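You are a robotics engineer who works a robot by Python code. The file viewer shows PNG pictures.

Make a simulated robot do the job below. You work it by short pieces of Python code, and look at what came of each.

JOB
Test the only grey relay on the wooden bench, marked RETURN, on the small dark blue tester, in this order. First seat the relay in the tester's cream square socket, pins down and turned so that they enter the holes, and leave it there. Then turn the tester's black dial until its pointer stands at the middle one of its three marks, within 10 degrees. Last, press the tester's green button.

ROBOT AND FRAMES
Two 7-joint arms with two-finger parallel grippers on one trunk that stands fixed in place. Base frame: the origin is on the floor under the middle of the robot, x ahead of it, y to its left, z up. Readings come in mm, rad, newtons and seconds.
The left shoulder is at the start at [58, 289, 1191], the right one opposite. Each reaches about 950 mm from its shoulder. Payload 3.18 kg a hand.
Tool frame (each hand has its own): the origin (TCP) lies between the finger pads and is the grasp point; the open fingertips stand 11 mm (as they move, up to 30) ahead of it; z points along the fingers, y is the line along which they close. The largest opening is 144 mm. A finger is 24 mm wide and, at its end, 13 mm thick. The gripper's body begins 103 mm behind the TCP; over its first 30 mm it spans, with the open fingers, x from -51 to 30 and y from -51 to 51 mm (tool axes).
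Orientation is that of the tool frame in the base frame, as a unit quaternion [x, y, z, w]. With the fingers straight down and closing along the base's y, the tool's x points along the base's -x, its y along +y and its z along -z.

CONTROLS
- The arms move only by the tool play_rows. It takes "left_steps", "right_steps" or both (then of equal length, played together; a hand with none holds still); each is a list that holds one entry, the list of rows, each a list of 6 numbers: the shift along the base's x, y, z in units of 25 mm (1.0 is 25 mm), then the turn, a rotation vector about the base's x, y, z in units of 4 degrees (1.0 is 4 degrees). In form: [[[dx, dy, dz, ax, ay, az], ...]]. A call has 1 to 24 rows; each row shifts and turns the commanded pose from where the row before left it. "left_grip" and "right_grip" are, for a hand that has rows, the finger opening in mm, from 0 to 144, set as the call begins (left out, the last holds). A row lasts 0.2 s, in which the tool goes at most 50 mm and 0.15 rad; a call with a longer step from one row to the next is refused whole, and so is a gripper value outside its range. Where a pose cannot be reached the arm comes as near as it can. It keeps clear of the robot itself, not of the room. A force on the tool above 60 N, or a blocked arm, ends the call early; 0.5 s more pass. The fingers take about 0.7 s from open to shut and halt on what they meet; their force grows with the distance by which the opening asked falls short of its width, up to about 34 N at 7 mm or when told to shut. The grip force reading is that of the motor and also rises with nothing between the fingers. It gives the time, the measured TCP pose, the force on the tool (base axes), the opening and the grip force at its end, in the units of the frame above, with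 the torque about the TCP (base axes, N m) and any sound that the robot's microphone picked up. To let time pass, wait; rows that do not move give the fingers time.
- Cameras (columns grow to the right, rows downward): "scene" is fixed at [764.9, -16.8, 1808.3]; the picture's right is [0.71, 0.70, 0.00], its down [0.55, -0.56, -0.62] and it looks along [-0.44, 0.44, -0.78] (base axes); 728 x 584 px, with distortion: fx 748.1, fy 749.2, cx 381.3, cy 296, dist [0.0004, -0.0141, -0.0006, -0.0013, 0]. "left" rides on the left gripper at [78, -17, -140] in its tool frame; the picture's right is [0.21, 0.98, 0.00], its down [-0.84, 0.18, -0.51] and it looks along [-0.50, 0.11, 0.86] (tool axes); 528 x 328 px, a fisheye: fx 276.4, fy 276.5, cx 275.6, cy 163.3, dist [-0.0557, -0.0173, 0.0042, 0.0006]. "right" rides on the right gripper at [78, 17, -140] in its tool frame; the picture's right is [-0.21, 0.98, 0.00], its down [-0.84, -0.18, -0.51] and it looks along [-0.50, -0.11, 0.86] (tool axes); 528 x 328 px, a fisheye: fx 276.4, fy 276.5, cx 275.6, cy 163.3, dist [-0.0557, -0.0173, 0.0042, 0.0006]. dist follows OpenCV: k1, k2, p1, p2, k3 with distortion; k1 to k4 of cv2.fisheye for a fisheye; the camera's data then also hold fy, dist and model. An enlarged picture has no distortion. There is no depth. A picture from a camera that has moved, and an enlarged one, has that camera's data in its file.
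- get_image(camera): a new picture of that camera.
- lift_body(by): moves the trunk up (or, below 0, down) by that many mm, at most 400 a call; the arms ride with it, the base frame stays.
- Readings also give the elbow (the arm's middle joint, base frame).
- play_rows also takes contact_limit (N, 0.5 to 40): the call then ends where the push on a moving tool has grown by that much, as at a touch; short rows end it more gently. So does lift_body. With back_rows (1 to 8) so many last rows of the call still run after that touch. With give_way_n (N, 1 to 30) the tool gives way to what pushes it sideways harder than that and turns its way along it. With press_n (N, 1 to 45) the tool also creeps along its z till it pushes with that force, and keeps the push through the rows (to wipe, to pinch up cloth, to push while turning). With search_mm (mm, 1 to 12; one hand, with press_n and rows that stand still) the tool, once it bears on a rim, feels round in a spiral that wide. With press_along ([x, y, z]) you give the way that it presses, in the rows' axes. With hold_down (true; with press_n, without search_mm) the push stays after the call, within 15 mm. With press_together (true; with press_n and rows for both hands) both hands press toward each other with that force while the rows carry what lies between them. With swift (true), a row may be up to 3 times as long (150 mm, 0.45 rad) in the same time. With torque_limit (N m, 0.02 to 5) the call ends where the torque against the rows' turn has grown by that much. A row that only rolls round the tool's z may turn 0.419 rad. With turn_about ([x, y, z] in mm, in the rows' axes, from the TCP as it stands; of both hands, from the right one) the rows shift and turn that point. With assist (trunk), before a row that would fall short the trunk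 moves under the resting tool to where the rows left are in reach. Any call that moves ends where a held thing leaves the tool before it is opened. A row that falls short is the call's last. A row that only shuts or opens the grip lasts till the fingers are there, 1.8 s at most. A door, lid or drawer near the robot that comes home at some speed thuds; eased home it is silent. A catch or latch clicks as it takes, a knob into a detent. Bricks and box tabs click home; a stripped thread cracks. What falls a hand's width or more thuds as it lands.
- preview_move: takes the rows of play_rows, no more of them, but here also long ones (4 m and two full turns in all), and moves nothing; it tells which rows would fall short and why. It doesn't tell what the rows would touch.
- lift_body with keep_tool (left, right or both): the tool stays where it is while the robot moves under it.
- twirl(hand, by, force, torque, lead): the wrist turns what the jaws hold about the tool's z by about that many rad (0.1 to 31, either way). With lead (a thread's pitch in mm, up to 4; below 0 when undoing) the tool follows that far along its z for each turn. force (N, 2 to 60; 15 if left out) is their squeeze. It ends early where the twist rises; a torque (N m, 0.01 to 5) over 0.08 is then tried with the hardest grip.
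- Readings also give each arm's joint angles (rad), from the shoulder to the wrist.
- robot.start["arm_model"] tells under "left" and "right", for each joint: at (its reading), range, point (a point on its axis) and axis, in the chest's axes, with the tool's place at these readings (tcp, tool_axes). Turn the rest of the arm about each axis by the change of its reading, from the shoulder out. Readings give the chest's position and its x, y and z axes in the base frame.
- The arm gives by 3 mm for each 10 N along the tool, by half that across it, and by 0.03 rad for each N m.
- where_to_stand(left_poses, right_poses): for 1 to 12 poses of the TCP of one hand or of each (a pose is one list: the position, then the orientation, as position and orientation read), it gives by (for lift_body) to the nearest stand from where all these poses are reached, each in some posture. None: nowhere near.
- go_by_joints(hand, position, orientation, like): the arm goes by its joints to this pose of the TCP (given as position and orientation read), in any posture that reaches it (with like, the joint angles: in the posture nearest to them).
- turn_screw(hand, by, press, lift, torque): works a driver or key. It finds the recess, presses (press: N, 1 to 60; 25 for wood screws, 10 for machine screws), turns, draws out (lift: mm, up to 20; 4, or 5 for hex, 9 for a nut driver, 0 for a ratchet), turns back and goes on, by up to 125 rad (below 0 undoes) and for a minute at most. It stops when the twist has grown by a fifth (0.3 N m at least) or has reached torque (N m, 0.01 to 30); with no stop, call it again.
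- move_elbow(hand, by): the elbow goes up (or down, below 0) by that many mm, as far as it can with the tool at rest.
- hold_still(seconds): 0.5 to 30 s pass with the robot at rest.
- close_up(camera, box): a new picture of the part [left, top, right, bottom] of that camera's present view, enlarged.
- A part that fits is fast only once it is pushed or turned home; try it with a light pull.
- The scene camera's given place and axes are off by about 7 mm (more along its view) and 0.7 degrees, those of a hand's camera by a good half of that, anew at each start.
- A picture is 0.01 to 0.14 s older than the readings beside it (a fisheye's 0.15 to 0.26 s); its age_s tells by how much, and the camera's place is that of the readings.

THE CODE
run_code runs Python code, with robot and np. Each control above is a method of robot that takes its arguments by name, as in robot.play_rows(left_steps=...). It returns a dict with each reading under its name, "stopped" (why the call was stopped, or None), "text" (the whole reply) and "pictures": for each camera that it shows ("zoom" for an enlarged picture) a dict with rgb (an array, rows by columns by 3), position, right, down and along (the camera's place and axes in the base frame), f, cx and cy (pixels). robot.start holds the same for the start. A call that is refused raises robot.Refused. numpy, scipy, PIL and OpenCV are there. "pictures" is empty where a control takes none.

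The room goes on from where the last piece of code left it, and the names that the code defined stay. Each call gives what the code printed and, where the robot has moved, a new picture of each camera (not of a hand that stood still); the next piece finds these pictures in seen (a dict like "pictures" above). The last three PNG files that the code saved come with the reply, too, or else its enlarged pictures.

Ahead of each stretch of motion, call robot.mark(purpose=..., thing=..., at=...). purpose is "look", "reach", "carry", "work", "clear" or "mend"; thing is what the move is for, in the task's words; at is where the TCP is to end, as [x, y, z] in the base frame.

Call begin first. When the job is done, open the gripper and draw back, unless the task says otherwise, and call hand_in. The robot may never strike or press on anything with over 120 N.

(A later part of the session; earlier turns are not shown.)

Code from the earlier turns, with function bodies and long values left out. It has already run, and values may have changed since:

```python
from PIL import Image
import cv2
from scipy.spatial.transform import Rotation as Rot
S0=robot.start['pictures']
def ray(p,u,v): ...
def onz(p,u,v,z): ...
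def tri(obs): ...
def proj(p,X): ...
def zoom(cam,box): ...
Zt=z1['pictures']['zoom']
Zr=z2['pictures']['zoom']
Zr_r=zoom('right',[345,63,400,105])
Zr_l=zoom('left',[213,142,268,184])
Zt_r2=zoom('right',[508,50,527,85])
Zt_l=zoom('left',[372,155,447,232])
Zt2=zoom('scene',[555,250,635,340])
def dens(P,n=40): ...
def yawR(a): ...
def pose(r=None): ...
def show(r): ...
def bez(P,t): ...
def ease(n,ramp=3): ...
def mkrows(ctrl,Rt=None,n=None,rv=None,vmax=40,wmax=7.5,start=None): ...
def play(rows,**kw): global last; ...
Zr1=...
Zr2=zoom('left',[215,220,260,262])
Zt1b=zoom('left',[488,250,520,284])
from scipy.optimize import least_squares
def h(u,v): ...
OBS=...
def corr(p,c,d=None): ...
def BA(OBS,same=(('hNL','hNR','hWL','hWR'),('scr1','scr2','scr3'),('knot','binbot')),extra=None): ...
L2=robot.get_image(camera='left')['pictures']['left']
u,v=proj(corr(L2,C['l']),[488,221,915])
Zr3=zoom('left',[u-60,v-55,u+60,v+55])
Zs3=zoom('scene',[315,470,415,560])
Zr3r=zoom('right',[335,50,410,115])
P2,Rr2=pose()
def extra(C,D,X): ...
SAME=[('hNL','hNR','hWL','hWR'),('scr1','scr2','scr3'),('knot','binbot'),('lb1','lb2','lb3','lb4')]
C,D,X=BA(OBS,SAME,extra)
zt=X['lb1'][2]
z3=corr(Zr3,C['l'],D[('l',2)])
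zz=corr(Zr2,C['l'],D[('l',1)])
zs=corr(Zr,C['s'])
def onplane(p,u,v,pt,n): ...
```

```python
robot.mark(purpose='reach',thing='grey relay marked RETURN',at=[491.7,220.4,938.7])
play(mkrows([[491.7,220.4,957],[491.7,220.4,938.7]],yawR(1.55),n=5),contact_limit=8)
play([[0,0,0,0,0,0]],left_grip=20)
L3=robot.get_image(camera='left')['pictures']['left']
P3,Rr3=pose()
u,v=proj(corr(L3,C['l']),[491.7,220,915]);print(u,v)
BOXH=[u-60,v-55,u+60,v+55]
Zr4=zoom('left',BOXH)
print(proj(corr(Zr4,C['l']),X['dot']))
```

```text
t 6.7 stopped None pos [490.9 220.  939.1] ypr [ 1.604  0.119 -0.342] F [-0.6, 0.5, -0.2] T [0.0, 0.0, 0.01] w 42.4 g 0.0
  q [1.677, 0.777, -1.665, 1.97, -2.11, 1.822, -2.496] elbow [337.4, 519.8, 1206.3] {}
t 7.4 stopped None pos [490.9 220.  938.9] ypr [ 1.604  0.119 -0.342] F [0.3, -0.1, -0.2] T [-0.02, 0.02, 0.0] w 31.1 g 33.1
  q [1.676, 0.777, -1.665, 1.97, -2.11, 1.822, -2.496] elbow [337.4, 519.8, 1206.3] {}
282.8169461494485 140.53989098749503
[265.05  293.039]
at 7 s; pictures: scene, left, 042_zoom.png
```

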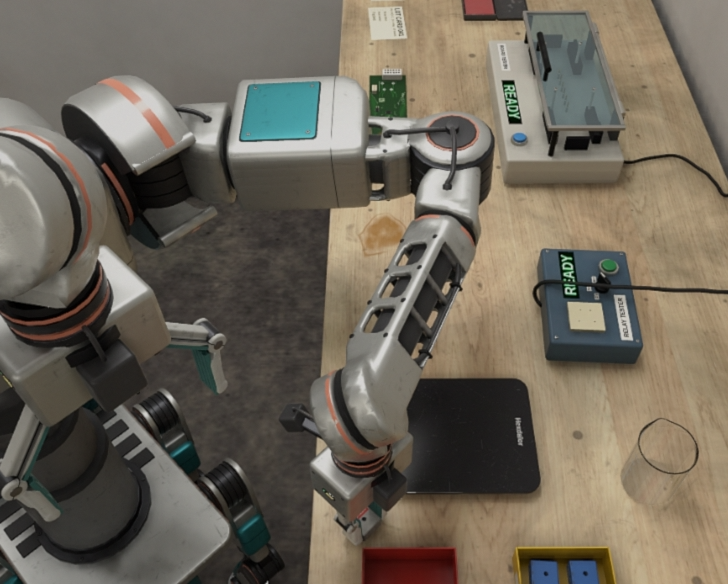

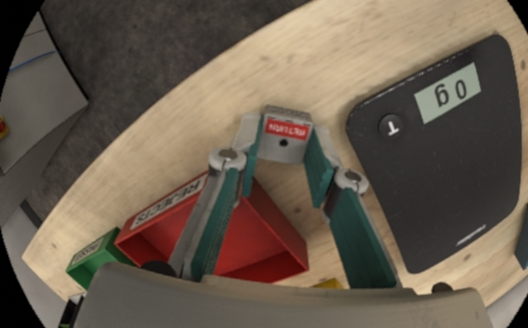

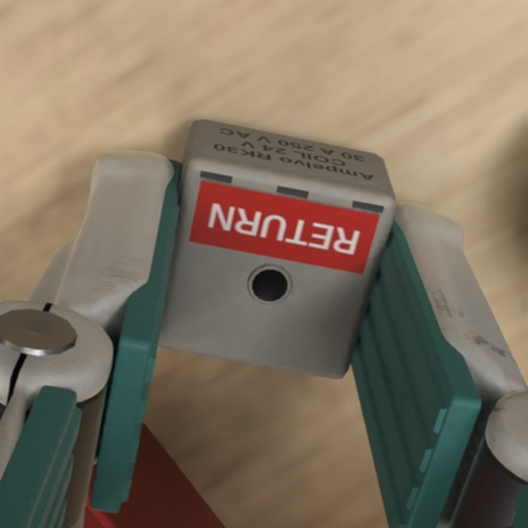

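```python
rows=mkrows([[491,220,1050],[500,400,1062],[507,570,1052]],rv=[0,0,163.4],n=24)
r2=[[0,0,4,0,0,0],[16/25,350/25,13/25,0,0,163.4/4],[4/25,71/25,-1,0,0,56.7/4],[0,0,-35/25,0,0,0],[0,0,2,0,0,0],[-0.6,2.6,0,0,0,-15],[0,0,-2,0,0,0],[0,0,0,0,0,15]]
print(robot.preview_move(left_steps=[r2])['text'])
pv=robot.preview_move(left_steps=[rows])['text'];print(pv)
if 'every row is in reach' in pv:
    robot.mark(purpose='carry',thing='grey relay marked RETURN',at=[511,641,994])
    play(rows)
    L4=robot.get_image(camera='left')['pictures']['left'];P4,Rr4=pose()
    u,v=proj(corr(L4,C['l']),[511,641,957]);print(u,v)
    Zk4=zoom('left',[u-60,v-60,min(u+60,527),v+60])
    u,v=proj(corr(S0['scene'],C['s']),P4-[0,0,30]);print(u,v)
    Zs4=zoom('scene',[u-45,v-40,u+45,v+40])
    u,v=proj(corr(S0['right'],C['r']),P4-[0,0,30]);print(u,v)
    try: Zr4r=zoom('right',[min(u-15,505),v-15,min(u+15,527),v+15])
    except Exception as e: print(e)
```

```text
every row is in reach
every row is in reach
t 12.8 stopped None pos [ 507.   569.4 1052.3] ypr [165.182  -0.158  -0.326] F [0.6, 0.6, -0.1] T [0.03, -0.03, 0.01] w 31.1 g 33.0
  q [1.808, 1.286, -1.522, 1.562, -2.358, 2.292, -0.813] elbow [186.3, 630.4, 1216.4] {}
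202.832342524225 106.71463577215881
561.9169477514979 314.7902113507634
520.3970468061642 95.19861556416434
at 13 s; pictures: scene, left, 048_zoom.png, 049_zoom.png, 050_zoom.png
```

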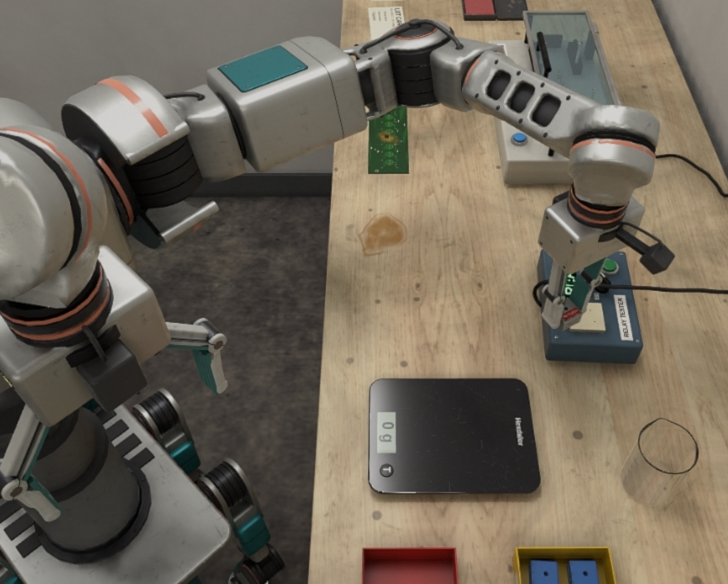

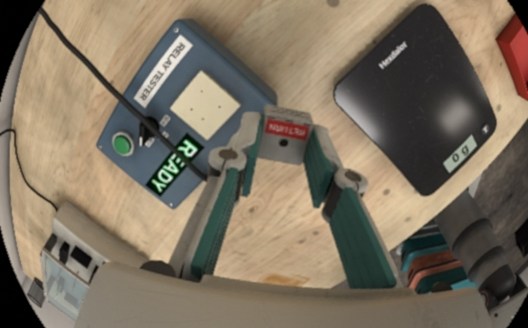

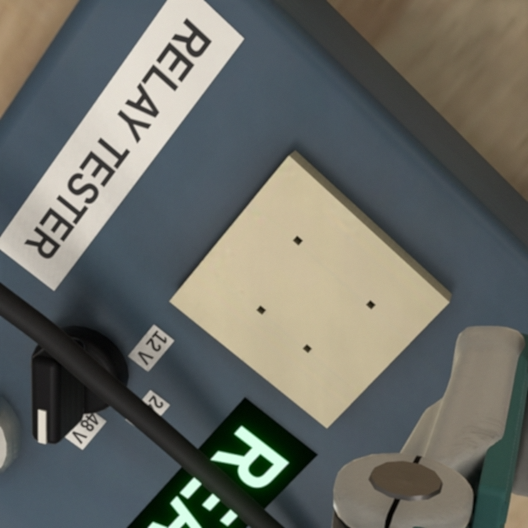

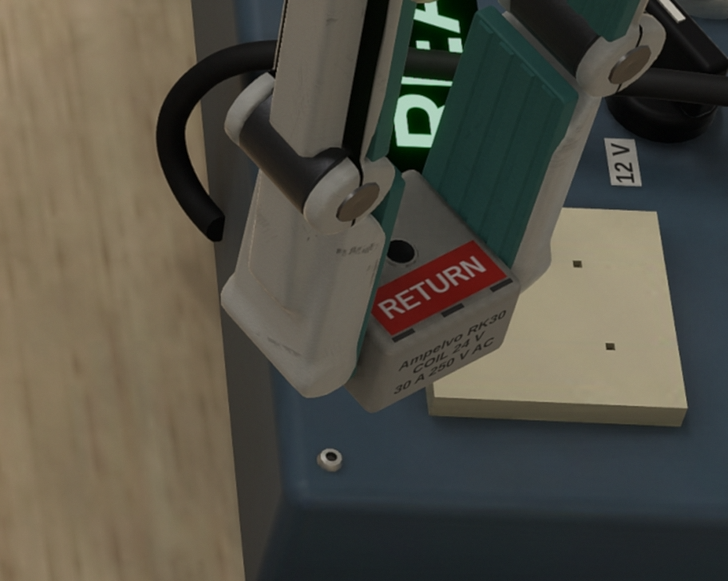

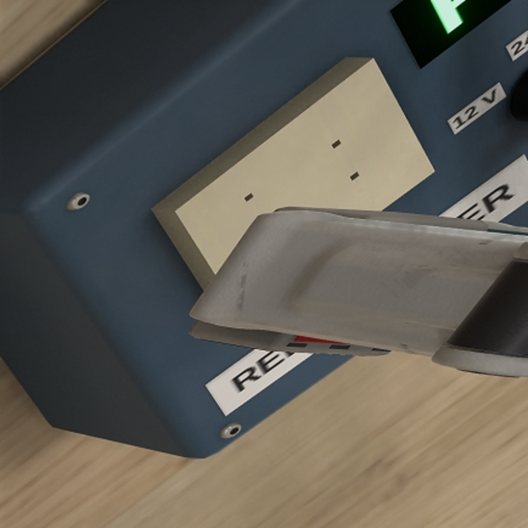

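```python
Zh4=zoom('left',BOXH)
Zd4=zoom('left',[105,100,180,165])
Image.fromarray((np.clip(Zd4['rgb']/200,0,1)**0.6*255).astype(np.uint8)).resize((1056,1056),Image.BICUBIC).save('a.png')
Image.fromarray(Zh4['rgb']).resize((1056,1056),Image.BICUBIC).save('b.png')
Image.fromarray((np.clip(Zt2['rgb'][30:330,280:580]/200,0,1)**0.6*255).astype(np.uint8)).resize((1200,1200),Image.BICUBIC).save('c.png')
def blob(p,u,v,r=8):
    g=p['rgb'].astype(float).mean(2);u0,v0=int(round(u)),int(round(v))
    w=g[v0-r:v0+r+1,u0-r:u0+r+1];bg=np.median(np.r_[w[0],w[-1],w[:,0],w[:,-1]]);m=np.clip((bg-w)/(bg-w.min())-0.3,0,0.4)
    yy,xx=np.mgrid[-r:r+1,-r:r+1];return (u0+(m*xx).sum()/m.sum(),v0+(m*yy).sum()/m.sum())
for k,uv in {'hWR':(297.5,240.5),'hWL':(371,304),'hNR':(261.5,310),'hNL':(307,348)}.items():
    OBS[k].append(('l',4,Zk4,*uv))
    OBS[k]=[(a,b,p,*blob(p,u,v,5 if p is Zt_l else 9)) for a,b,p,u,v in OBS[k]]
    print(k,[np.round(o[3:],1) for o in OBS[k]])
OBS['12V'].append(('l',4,Zk4,151.5,347.5))
def extra(C,D,X):
    a=Rr2.inv().apply(X['fa']-P2);b=Rr2.inv().apply(X['fb']-P2)
    return [(a[0]+b[0])/2/.4,(a[1]-21.9)/.5,(b[1]-21.9)/.5,(a[2]-b[2])/.2,(a[2]-29.5)/1.5]
C,D,X=BA(OBS,SAME,extra)
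print('tips',Rr2.inv().apply(X['fa']-P2),Rr2.inv().apply(X['fb']-P2))
print(D)
```

```text
hWR [array([362.3, 462.5]), array([142.3, 500.7]), array([142. , 353.9]), array([150.3, 338.2]), array([297.4, 240.1])]
hWL [array([260.4, 458. ]), array([116.9, 458.9]), array([146.3, 321.1]), array([140.2, 305.9]), array([370.4, 304.3])]
hNR [array([333.1, 389.1]), array([208. , 440.7]), array([223.5, 330. ]), array([260.8, 309.6])]
hNL [array([269.1, 386.5]), array([192.2, 413. ]), array([228.3, 308.3]), array([306.9, 348.1])]
cost 62.78392536684114 n 90
s [ 1.513 -1.173  2.294] [ 0.027 -0.601 -0.207] +- [3.086 2.977 2.157] [0.168 0.171 0.121]
r [ 2.103  0.6   -3.089] [-0.036  0.151  0.179] +- [1.044 1.621 2.168] [0.179 0.156 0.123]
l [-4.943  2.578 -0.719] [-0.181 -0.004  0.316] +- [0.538 0.823 1.211] [0.105 0.088 0.123]
dot [491.658 220.035 925.574] [0.385 0.327 1.325]
hNL [498.513 643.124 960.175] [0.596 0.674 1.51 ]
hNR [508.981 652.489 960.173] [0.604 0.704 1.514]
hWL [508.783 625.593 960.16 ] [0.567 0.638 1.508]
hWR [525.333 640.204 960.206] [0.581 0.682 1.513]
scr1 [501.497 584.076 955.659] [0.566 0.687 1.499]
scr2 [585.634 658.597 955.666] [0.73  0.831 1.502]
scr3 [393.682 704.599 955.663] [0.765 0.839 1.503]
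knot [491.808 241.661 901.914] [0.659 0.537 1.513]
bintop [519.516 191.696 935.798] [0.662 0.651 1.889]
binbot [519.513 191.169 902.047] [1.09  0.603 1.646]
12V [498.648 684.809 954.444] [0.658 0.841 1.594]
lb1 [477.357 232.924 925.294] [0.363 0.319 1.312]
lb2 [486.858 233.041 925.322] [0.37  0.321 1.314]
lb3 [487.59  207.    925.329] [0.39  0.344 1.315]
lb4 [478.103 206.652 925.303] [0.384 0.343 1.314]
fa [475.992 241.97  934.366] [0.338 0.297 1.276]
fb [500.004 242.529 934.53 ] [0.355 0.303 1.285]
tips [12.079 21.554 30.777] [-11.94   21.633  30.613]
{('l', 0): array([ 0.   ,  0.086, -0.006,  0.001, -0.   ,  0.001]), ('l', 1): array([ 0.332, -0.262,  0.145, -0.   , -0.001, -0.001]), ('l', 2): array([-0.31 ,  0.222, -0.147,  0.001,  0.001,  0.   ]), ('l', 4): array([ 0.007,  0.129,  0.034,  0.001,  0.   , -0.   ]), ('r', 0): array([ 0.005,  0.036,  0.025,  0.   , -0.   , -0.   ])}
at 13 s; pictures: a.png, b.png, c.png
```

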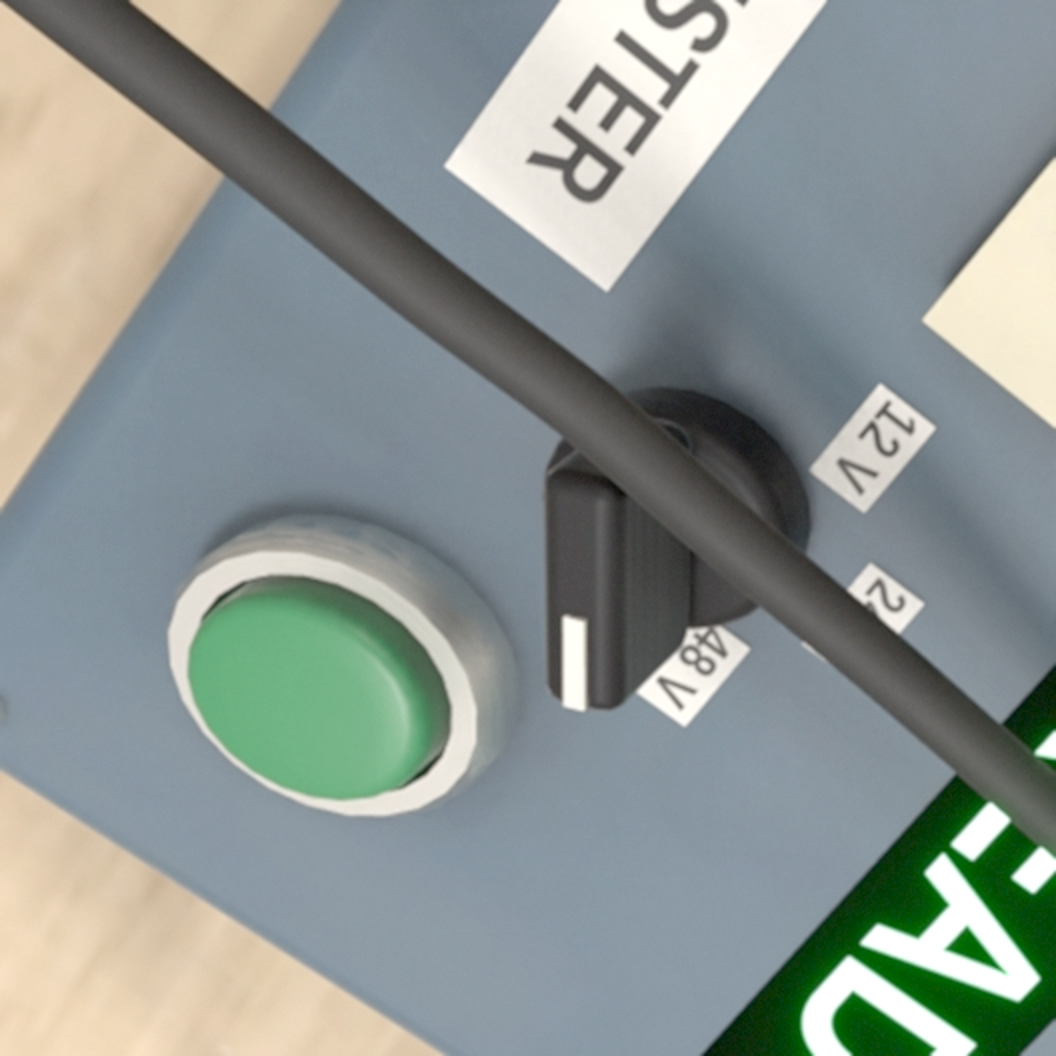

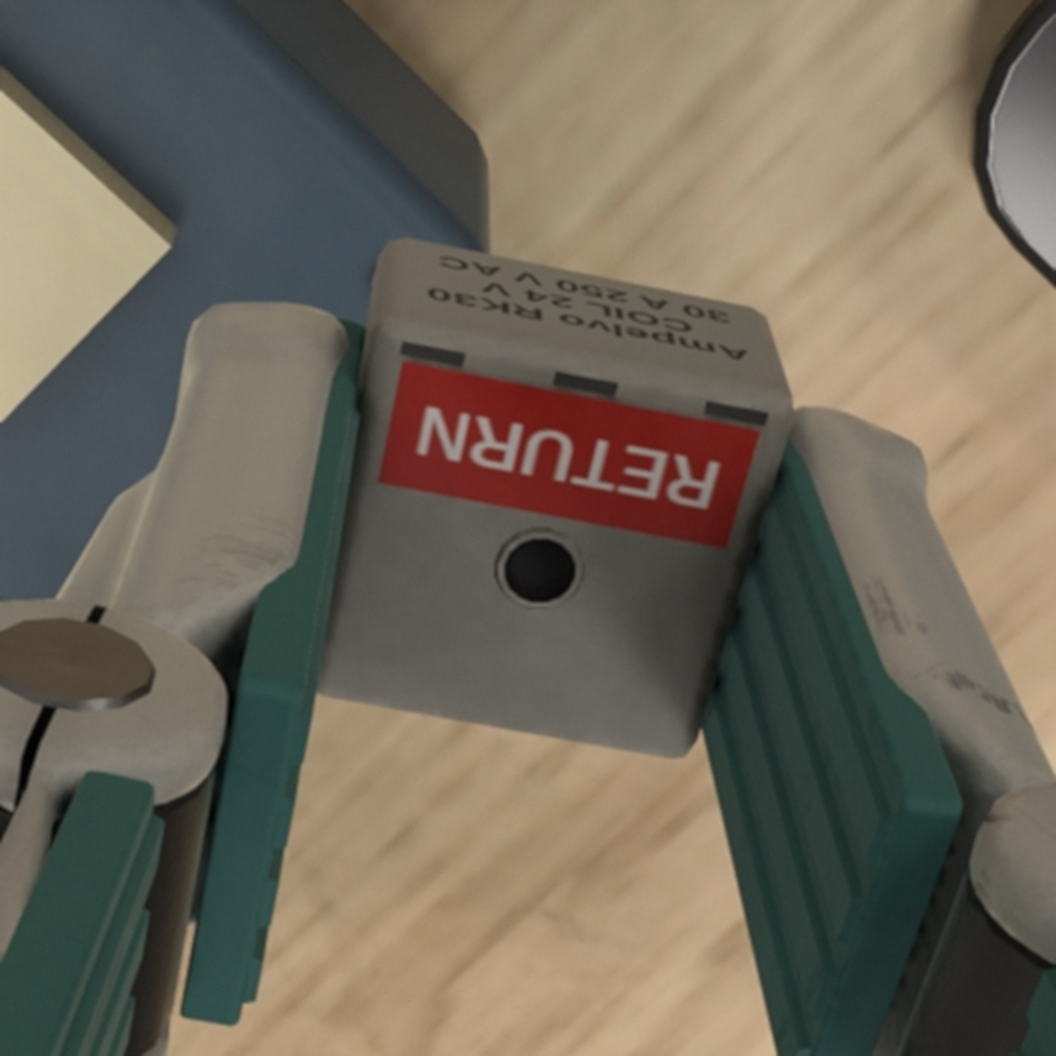

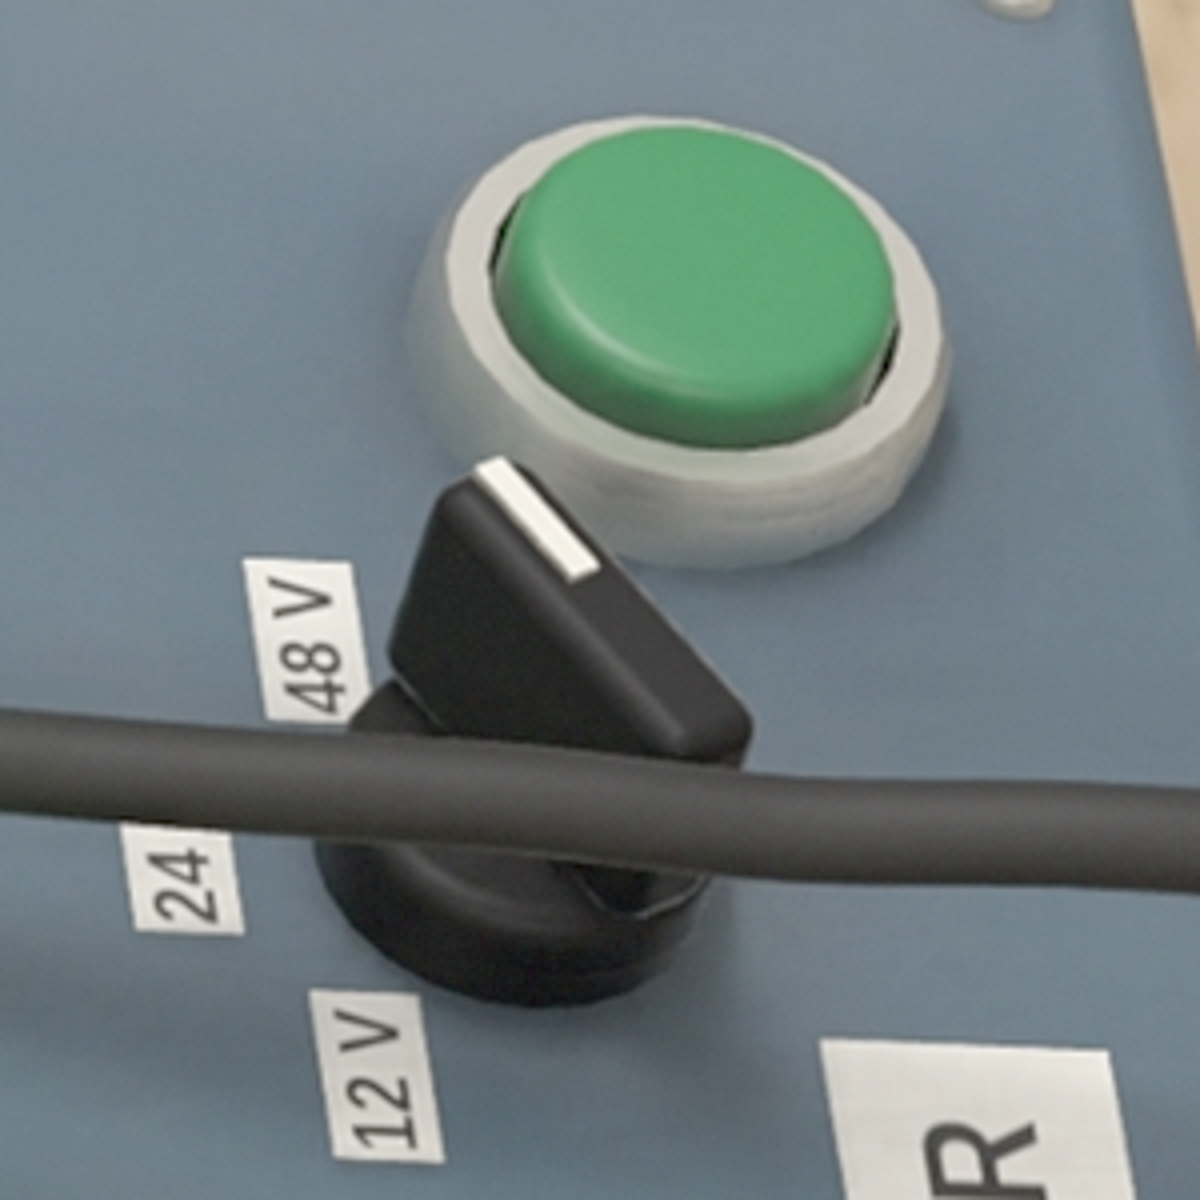

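```python
def c4(u,v): return (280+(u+.5)/4-.5,30+(v+.5)/4-.5)
zd=corr(Zd4,C['l'],D[('l',4)]);zt2=corr(Zt2,C['s'])
SC=np.mean([X[k] for k in ('hNL','hNR','hWL','hWR')],0)
ex=(X['hNL']+X['hNR']-X['hWL']-X['hWR']);ex[2]=0;print('row gap',np.linalg.norm(ex)/2);ex/=np.linalg.norm(ex)
print('SC',SC,'ang',np.degrees(np.arctan2(ex[1],ex[0])),np.degrees(np.arctan2(*(X['scr3']-X['scr1'])[[1,0]])),np.degrees(np.arctan2(*(X['hWR']-X['hWL'])[[1,0]])))
TA=131.7;ex=np.array([np.cos(np.radians(TA)),np.sin(np.radians(TA)),0]);ey=np.array([-ex[1],ex[0],0])
def tl(P): return np.array([(P-SC)@ex,(P-SC)@ey,P[2]])
for k,a,b in [('ptr_tip',(575,710),(489,461)),('ptr_in',(575,618),(584,575)),('button',(298,690),(712,252)),('48c',(685,726),(244,558)),('48d',(750,649),(268,718)),('24c',(924,604),(137,931)),('24d',(873,564),(244,934)),('lab',(445,165),(1108,1052))]:
    P,e=tri([(zd,*h(*a)),(zt2,*c4(*b))]);print(k,P,e,tl(P))
cb=dens([(65,0),(250,142),(500,342),(650,465),(800,588),(1000,755)],80)
for a in [(150,208),(250,217),(300,221.5),(350,224.5),(400,227.5),(450,234),(500,237),(550,239)]:
    es=[tri([(zt2,*a),(zd,*h(*b))]) for b in cb];ee=np.array([e[1][0] for e in es]);i=int(np.mean(np.where(ee==ee.min())[0]))
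    print(a,cb[i],es[i],tl(es[i][0]))
zh=corr(Zh4,C['l'])
ztop=P3[2]-X['lb1'][2];print('top in tool z',ztop)
def intool(p,u,v,P,R,z):
    n=R.apply([0,0,1]);return R.inv().apply(onplane(p,u,v,P+n*z,n)-P)
for k,a in [('dot',(539,570)),('lb1',(759,430)),('lb2',(727,547)),('lb3',(379,482)),('lb4',(402,362)),('far1',(400,708)),('far2',(620,748))]:
    print(k,intool(zh,*h(*a),P4,Rr4,ztop))
zk=corr(Zk4,C['l'],D[('l',4)])
for a in [(289,155),(449,300),(328,428),(170,301)]: print('corner',tl(onz(zk,*a,SC[2])))
```

```text
row gap 19.98604953070753
SC [510.402 640.353 960.179] ang 131.76097955607085 131.81439230489073 41.44163449455748
ptr_tip [484.888 706.045 979.082] [0.2, 0.2] [ 66.022 -24.65  979.082]
ptr_in [493.058 703.973 977.681] [0.1, 0.1] [ 59.039 -29.372 977.681]
button [478.311 745.754 958.606] [0.3, 0.3] [100.045 -46.155 958.606]
48c [470.728 711.709 954.059] [0.2, 0.2] [ 79.67  -17.846 954.059]
48d [478.714 702.716 954.071] [0.2, 0.2] [ 67.642 -17.826 954.071]
24c [482.653 684.342 954.208] [0.2, 0.2] [ 51.304  -8.544 954.208]
24d [487.378 687.715 955.057] [0.2, 0.2] [ 50.679 -14.316 955.057]
lab [526.738 715.655 954.109] [0.0, 0.0] [ 45.356 -62.29  954.109]
(150, 208) [997.5   752.913] (array([432.534, 710.187, 899.977]), [5.9, 5.9]) [103.942  11.684 899.977]
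(250, 217) [995.    750.825] (array([467.538, 679.965, 959.203]), [1.1, 1.1]) [ 58.091   5.653 959.203]
(300, 221.5) [947.5   711.163] (array([480.194, 675.806, 973.645]), [0.0, 0.0]) [ 46.566  -1.03  973.645]
(350, 224.5) [855.    633.925] (array([489.523, 680.602, 976.467]), [0.0, 0.0]) [ 43.941 -11.186 976.467]
(400, 227.5) [756.875 552.638] (array([498.707, 685.534, 979.064]), [0.0, 0.0]) [ 41.514 -21.324 979.064]
(450, 234) [640.625 457.312] (array([506.545, 694.696, 975.647]), [0.0, 0.0]) [ 43.141 -33.271 975.647]
(500, 237) [531.875 368.137] (array([515.501, 700.077, 977.645]), [0.0, 0.0]) [ 41.201 -43.537 977.645]
(550, 239) [418.75 277.  ] (array([524.554, 704.673, 980.787]), [0.0, 0.0]) [ 38.61  -53.354 980.787]
top in tool z 13.606296437385026
dot [ 1.263 -0.296 13.606]
lb1 [15.376 12.759 13.606]
lb2 [ 5.896 12.902 13.606]
lb3 [  5.898 -13.235  13.606]
lb4 [ 15.324 -13.323  13.606]
far1 [-12.432  -8.209  13.606]
far2 [-12.536   9.206  13.606]
corner [-24.257 -23.948 960.179]
corner [-24.448  23.9   960.179]
corner [ 23.996  24.43  960.179]
corner [ 23.998 -23.9   960.179]
at 13 s; pictures: none, as the robot has not moved
```

```python
robot.mark(purpose='carry',thing='grey relay marked RETURN',at=[509.7,639.3,993])
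play(mkrows([[509.5,636,1046],[509.7,639.3,1035],[509.7,639.3,1002]],yawR(221.7),n=12))
P5,Rr5=pose()
Zh5=zoom('left',[215,75,350,200])
z5=corr(Zh5,C['l'])
im=cv2.resize(Zh5['rgb'],(1056,1056),interpolation=cv2.INTER_CUBIC)
for sx in(-24.1,24.1):
    for sy in(-24.1,24.1):
        uv=proj(z5,SC+sx*ex+sy*ey)*2+.5;print(sx,sy,uv);cv2.circle(im,(int(uv[0]),int(uv[1])),3,(255,0,0),-1)
Image.fromarray(im).save('a.png')
Zs5=zoom('scene',[550,280,630,350]);Image.fromarray(Zs5['rgb']).resize((1456,1162),Image.BICUBIC).save('b.png')
Zr5=zoom('right',[507,70,527,102]);Image.fromarray(Zr5['rgb']).resize((1056,1056),Image.BICUBIC).save('c.png')
```

```text
t 15.7 stopped None pos [ 509.3  640.3 1001.9] ypr [-138.525    0.322    0.122] F [-0.8, -0.3, -0.4] T [0.02, 0.01, -0.01] w 31.1 g 33.1
  q [1.604, 1.325, -1.398, 1.401, -2.351, 2.154, 0.051] elbow [176.1, 633.9, 1196.2] {}
-24.1 -24.1 [840.931 272.01 ]
-24.1 24.1 [706.315 716.072]
24.1 -24.1 [324.807 167.929]
24.1 24.1 [247.006 635.26 ]
at 16 s; pictures: scene, left, a.png, b.png, c.png
```

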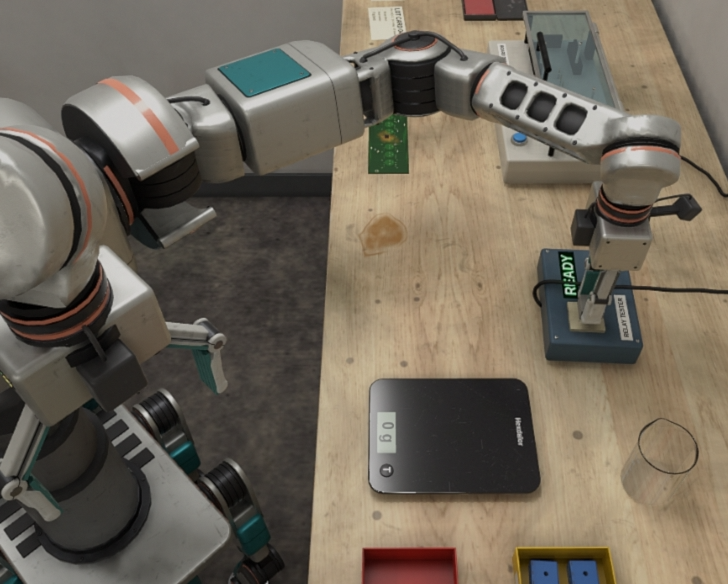

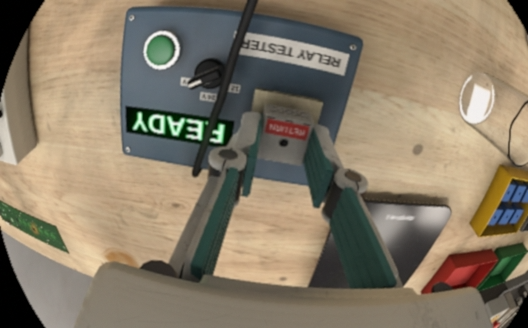

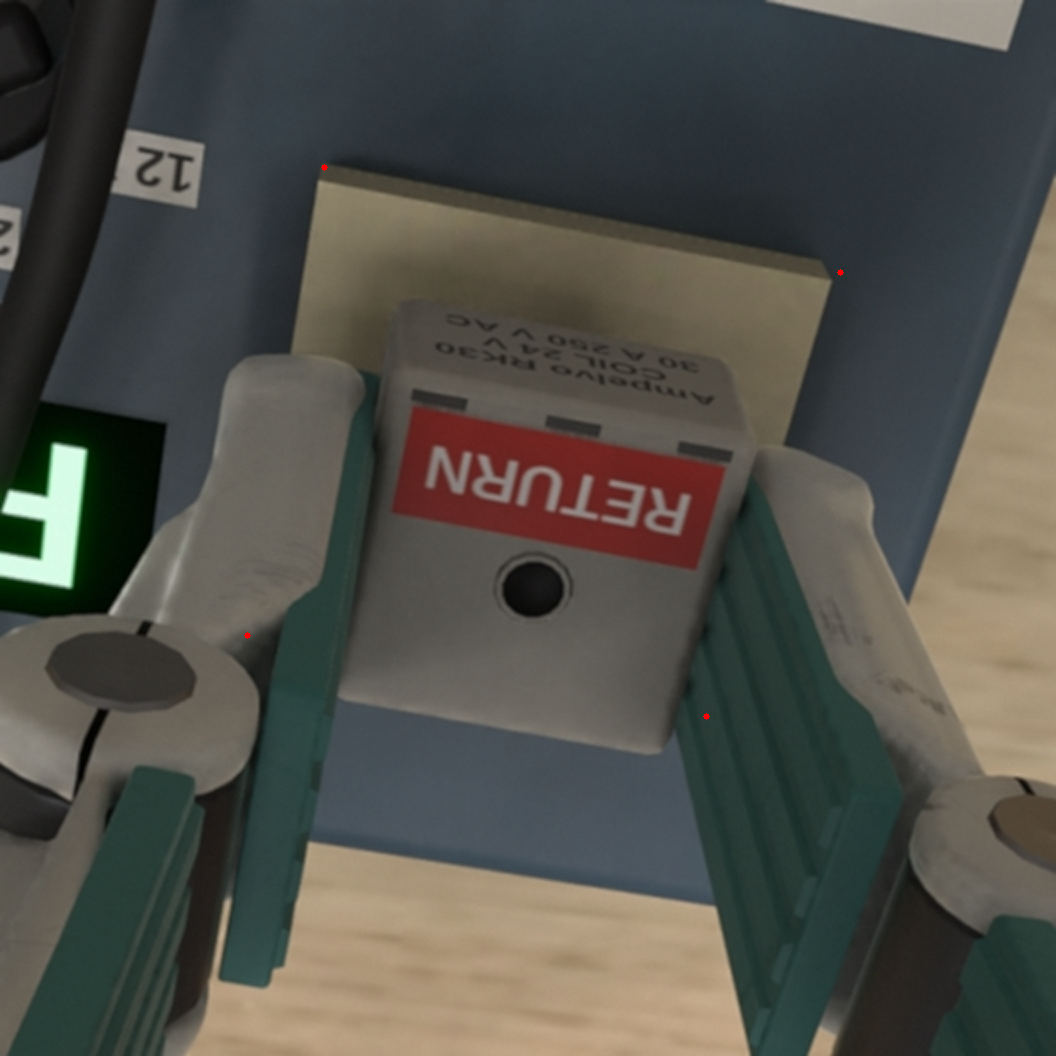

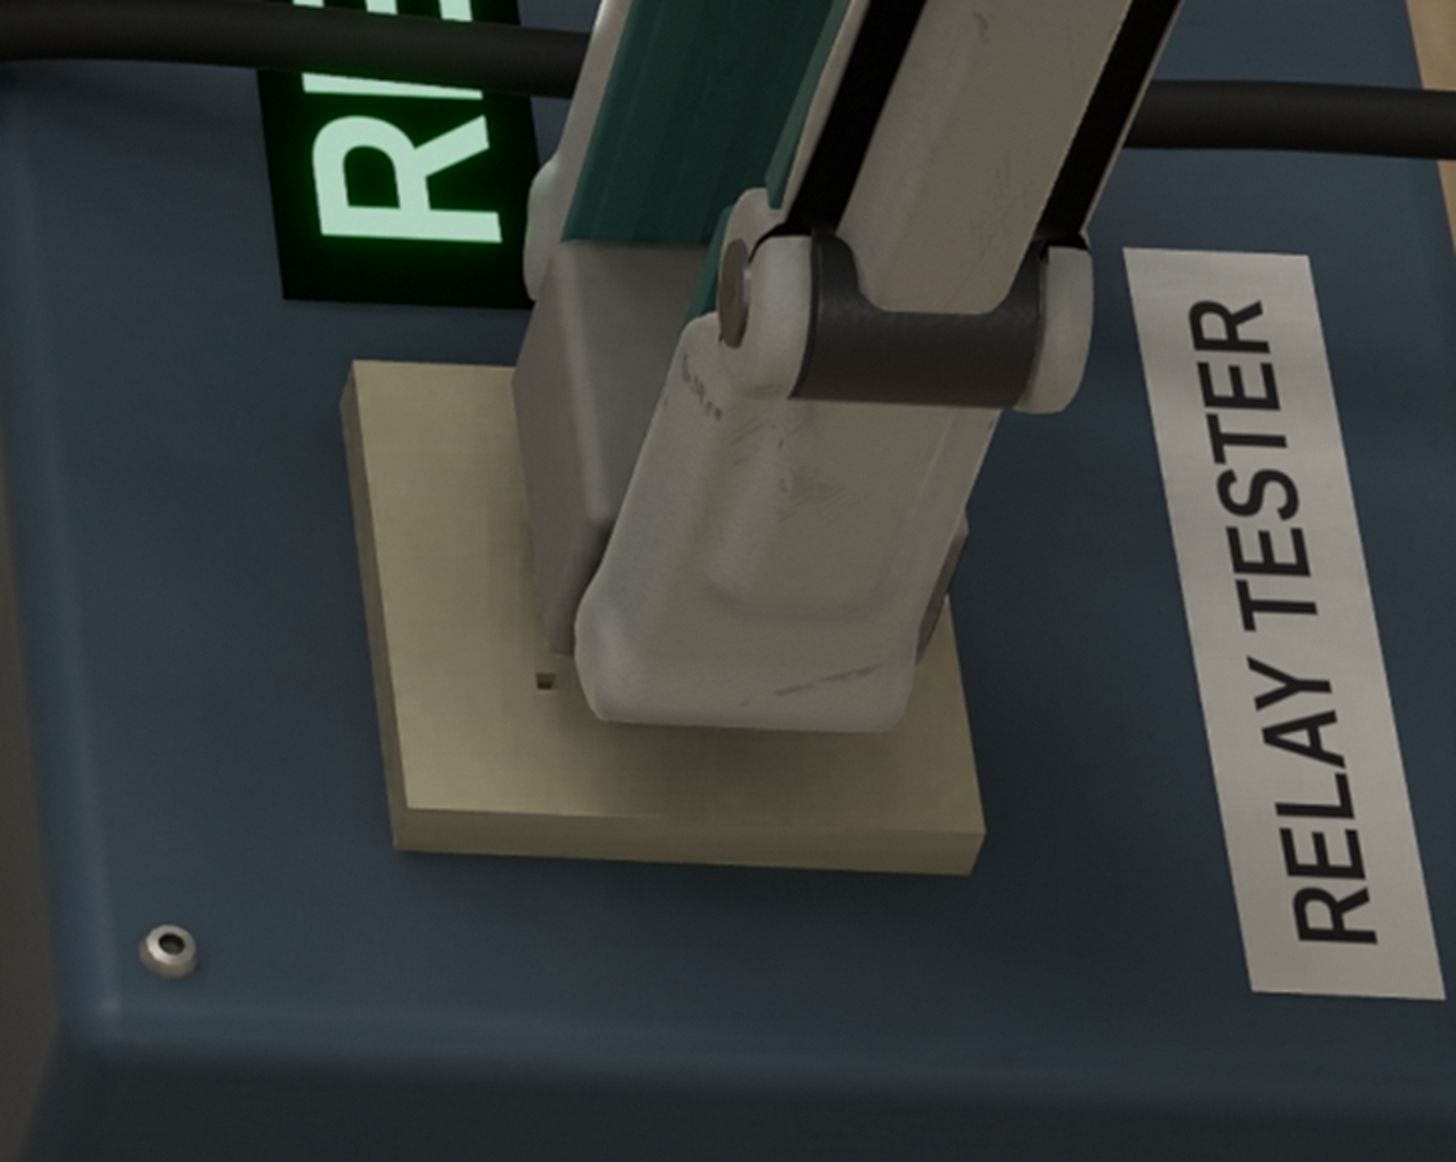

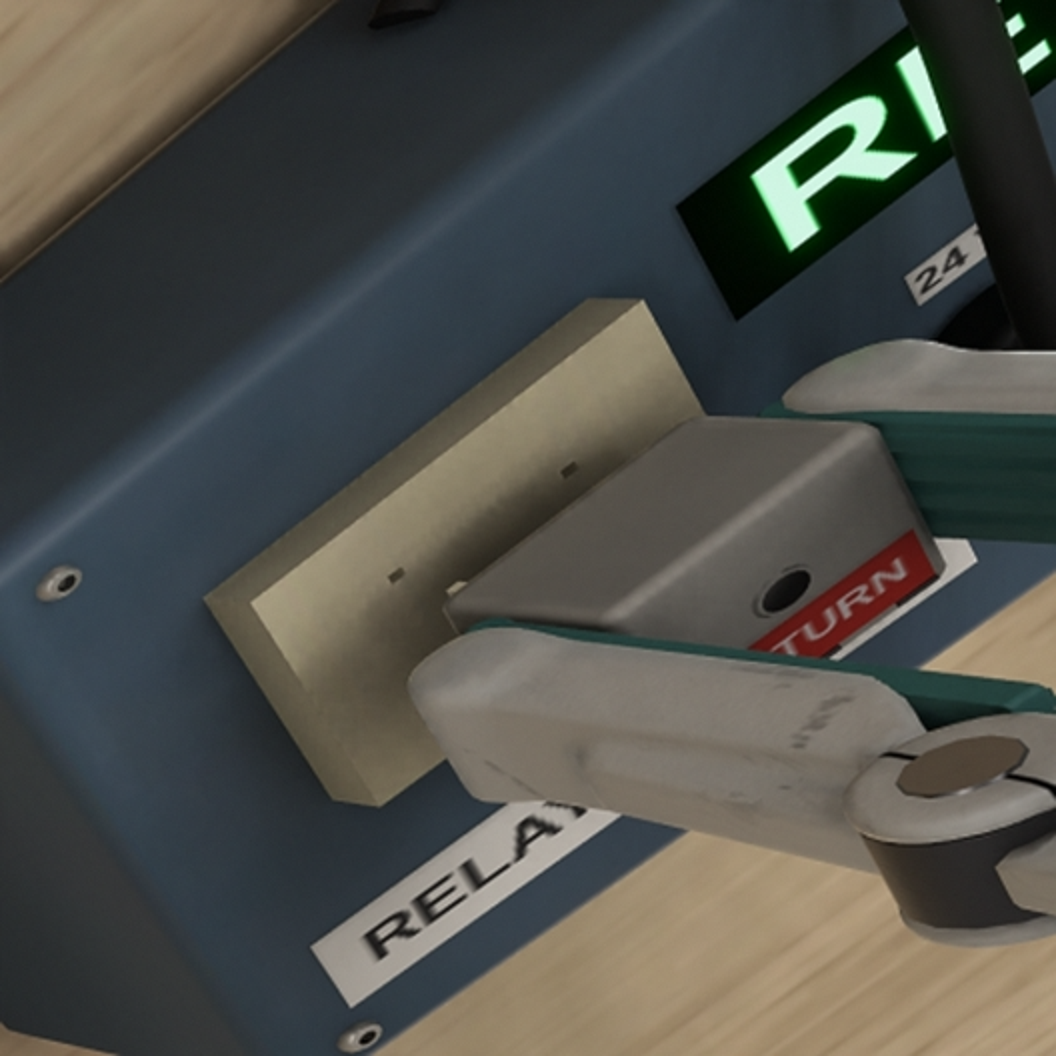

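```python
OBS['cFR']=[('l',5,Zh5,*h(319.5,180)),('l',4,Zk4,170,301),('s',0,Zt2,404,343),('r',0,Zt_r2,277,436)]
OBS['cNR']=[('l',5,Zh5,*h(831.5,280.5)),('l',4,Zk4,289,155),('s',0,Zs5,*h(985,832)),('r',0,Zr5,*h(380,806))]
OBS['cFL']=[('l',4,Zk4,328,428),('s',0,Zs5,*h(354,360)),('r',0,Zr5,*h(643,300))]
OBS['cNL']=[('l',4,Zk4,449,300),('s',0,Zs5,*h(408,807)),('r',0,Zr5,*h(250,615))]
OBS['disp']=[('l',5,Zh5,*h(166,424)),('l',4,Zk4,245.5,398),('r',0,Zr5,*h(737,321))]
OBS['labR']=[('l',5,Zh5,*h(1007,50)),('l',4,Zk4,244,39),('s',0,Zs5,*h(1253,990)),('r',0,Zr5,*h(311,947))]
OBS['dot5']=[('l',5,Zh5,*h(534,589)),('r',0,Zr5,*h(786,591))]
OBS['lb35']=[('l',5,Zh5,*h(392,513)),('r',0,Zr5,*h(914,529))]
SAME2=[('hNL','hNR','hWL','hWR','cFR','cNR','cFL','cNL'),('scr1','scr2','scr3'),('knot','binbot'),('lb1','lb2','lb3','lb4')]
C,D,X=BA(OBS,SAME2,extra)
SC=np.mean([X[k] for k in ('hNL','hNR','hWL','hWR')],0)
print(D[('l',5)],D[('l',4)])
for k in ('hNL','hNR','hWL','hWR','cFR','cNR','cFL','cNL','dot5','lb35'): print(k,tl(X[k]))
z5=corr(Zh5,C['l'],D[('l',5)]);zr5=corr(Zr5,C['r'],D[('r',0)]);zs5=corr(Zs5,C['s'])
a=onz(z5,*h(392,513),X['lb35'][2]);b=onz(z5,*h(697,569),X['lb35'][2]);print('label',tl(a),tl(b))
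for z in (963,964,965,966): print('pin tip',z,tl(onz(zr5,*h(455,589),z)))
print('hole',tl(onz(zr5,*h(396,575),SC[2])))
for z in (967,968,969,970): print('bottom edge',z,tl(onz(zs5,*h(513,385),z)),tl(onz(zs5,*h(542,635),z)),tl(onz(zr5,*h(480,577),z)),tl(onz(zr5,*h(680,426),z)),tl(onz(z5,*h(560,325),z)))
```

```text
cost 91.30761100953521 n 120
s [ 1.616 -0.48   3.428] [ 0.054 -0.619 -0.238] +- [2.931 2.745 1.991] [0.152 0.163 0.107]
r [ 2.429  2.042 -2.047] [0.156 0.15  0.153] +- [0.961 1.428 2.033] [0.154 0.146 0.103]
l [-4.854  2.701 -0.661] [-0.14   0.029  0.324] +- [0.494 0.79  1.183] [0.093 0.082 0.093]
dot [491.545 220.135 925.447] [0.37  0.296 1.304]
hNL [498.239 642.663 960.333] [0.435 0.452 1.343]
hNR [508.692 652.019 960.324] [0.447 0.469 1.347]
hWL [508.501 625.162 960.308] [0.415 0.428 1.345]
hWR [525.029 639.755 960.351] [0.433 0.449 1.346]
scr1 [501.197 583.704 955.794] [0.444 0.551 1.366]
scr2 [585.187 658.156 955.802] [0.589 0.663 1.369]
scr3 [393.416 704.132 955.799] [0.618 0.701 1.369]
knot [491.666 241.754 901.818] [0.647 0.519 1.489]
bintop [519.386 191.817 935.636] [0.65  0.631 1.876]
binbot [519.257 191.28  901.973] [1.075 0.581 1.623]
12V [498.349 684.31  954.601] [0.487 0.565 1.394]
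lb1 [477.26  233.028 925.165] [0.349 0.292 1.292]
lb2 [486.752 233.144 925.196] [0.355 0.292 1.293]
lb3 [487.488 207.114 925.199] [0.376 0.314 1.294]
lb4 [478.01  206.766 925.173] [0.37  0.314 1.294]
fa [475.904 242.048 934.274] [0.326 0.279 1.26 ]
fb [499.895 242.605 934.439] [0.341 0.279 1.269]
cFR [511.994 673.773 960.326] [0.464 0.47  1.347]
cNR [543.949 638.111 960.324] [0.425 0.433 1.345]
cFL [476.152 641.761 960.33 ] [0.434 0.453 1.346]
cNL [508.632 605.873 960.387] [0.397 0.408 1.345]
disp [483.409 663.232 954.827] [0.479 0.466 1.376]
labR [567.645 644.677 954.613] [0.442 0.458 1.377]
dot5 [510.924 641.5   989.896] [0.448 0.444 1.339]
lb35 [505.708 654.151 989.924] [0.463 0.45  1.344]
[ 0.222  0.065  0.127 -0.    -0.001 -0.   ] [-0.197  0.145  0.002  0.     0.     0.   ]
hNL [  9.964   7.029 960.333]
hNR [  9.995  -6.999 960.324]
hWL [ -9.93   11.009 960.308]
hWR [-10.029 -11.039 960.351]
cFR [ 24.041 -23.936 960.326]
cNR [-23.843 -24.071 960.324]
cFL [ 23.983  24.12  960.33 ]
cNL [-24.419  23.743 960.387]
dot5 [  0.657  -1.668 989.896]
lb35 [ 13.573  -6.19  989.924]
label [ 13.475  -6.246 989.924] [-12.426  -6.244 989.924]
pin tip 963 [ -7.392   5.135 963.   ]
pin tip 964 [ -8.081   6.262 964.   ]
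pin tip 965 [ -8.771   7.388 965.   ]
pin tip 966 [ -9.46    8.515 966.   ]
hole [ -9.934  11.283 960.329]
bottom edge 967 [ 16.525  12.321 967.   ] [-10.362  12.6   967.   ] [ -7.423   8.588 967.   ] [ 16.488   8.685 967.   ] [  0.722 -17.115 967.   ]
bottom edge 968 [ 15.722  12.599 968.   ] [-11.133  12.877 968.   ] [ -8.119   9.717 968.   ] [ 15.738   9.814 968.   ] [  0.842 -17.441 968.   ]
bottom edge 969 [ 14.919  12.876 969.   ] [-11.904  13.155 969.   ] [ -8.815  10.847 969.   ] [ 14.989  10.943 969.   ] [  0.963 -17.767 969.   ]
bottom edge 970 [ 14.116  13.154 970.   ] [-12.675  13.432 970.   ] [ -9.51   11.976 970.   ] [ 14.239  12.072 970.   ] [  1.084 -18.093 970.   ]
at 16 s; pictures: none, as the robot has not moved
```

```python
d=-0.5*ex+1.7*ey
rows=[list(np.r_[(d*a+np.array([0,0,-b]))/25,0,0,0]) for a,b in [(0.5,1.5),(0.4,2.0),(0.1,1.2)]]
play(rows)
def three():
    global Zh6,Zs6,Zr6
    Zh6=zoom('left',[215,75,350,200]);Image.fromarray(Zh6['rgb']).resize((1056,1056),Image.BICUBIC).save('a.png')
    Zs6=zoom('scene',[550,280,630,350]);Image.fromarray(Zs6['rgb']).resize((1456,1162),Image.BICUBIC).save('b.png')
    Zr6=zoom('right',[507,70,527,102]);Image.fromarray(Zr6['rgb']).resize((1056,1056),Image.BICUBIC).save('c.png')
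three()
```

```text
t 16.7 stopped None pos [509.1 638.7 997.3] ypr [-138.525    0.322    0.122] F [0.9, 0.3, -0.1] T [0.02, 0.03, -0.04] w 31.1 g 32.7
  q [1.592, 1.328, -1.395, 1.414, -2.342, 2.138, 0.066] elbow [175.7, 636.0, 1195.9] {}
at 17 s; pictures: scene, left, a.png, b.png, c.png
```

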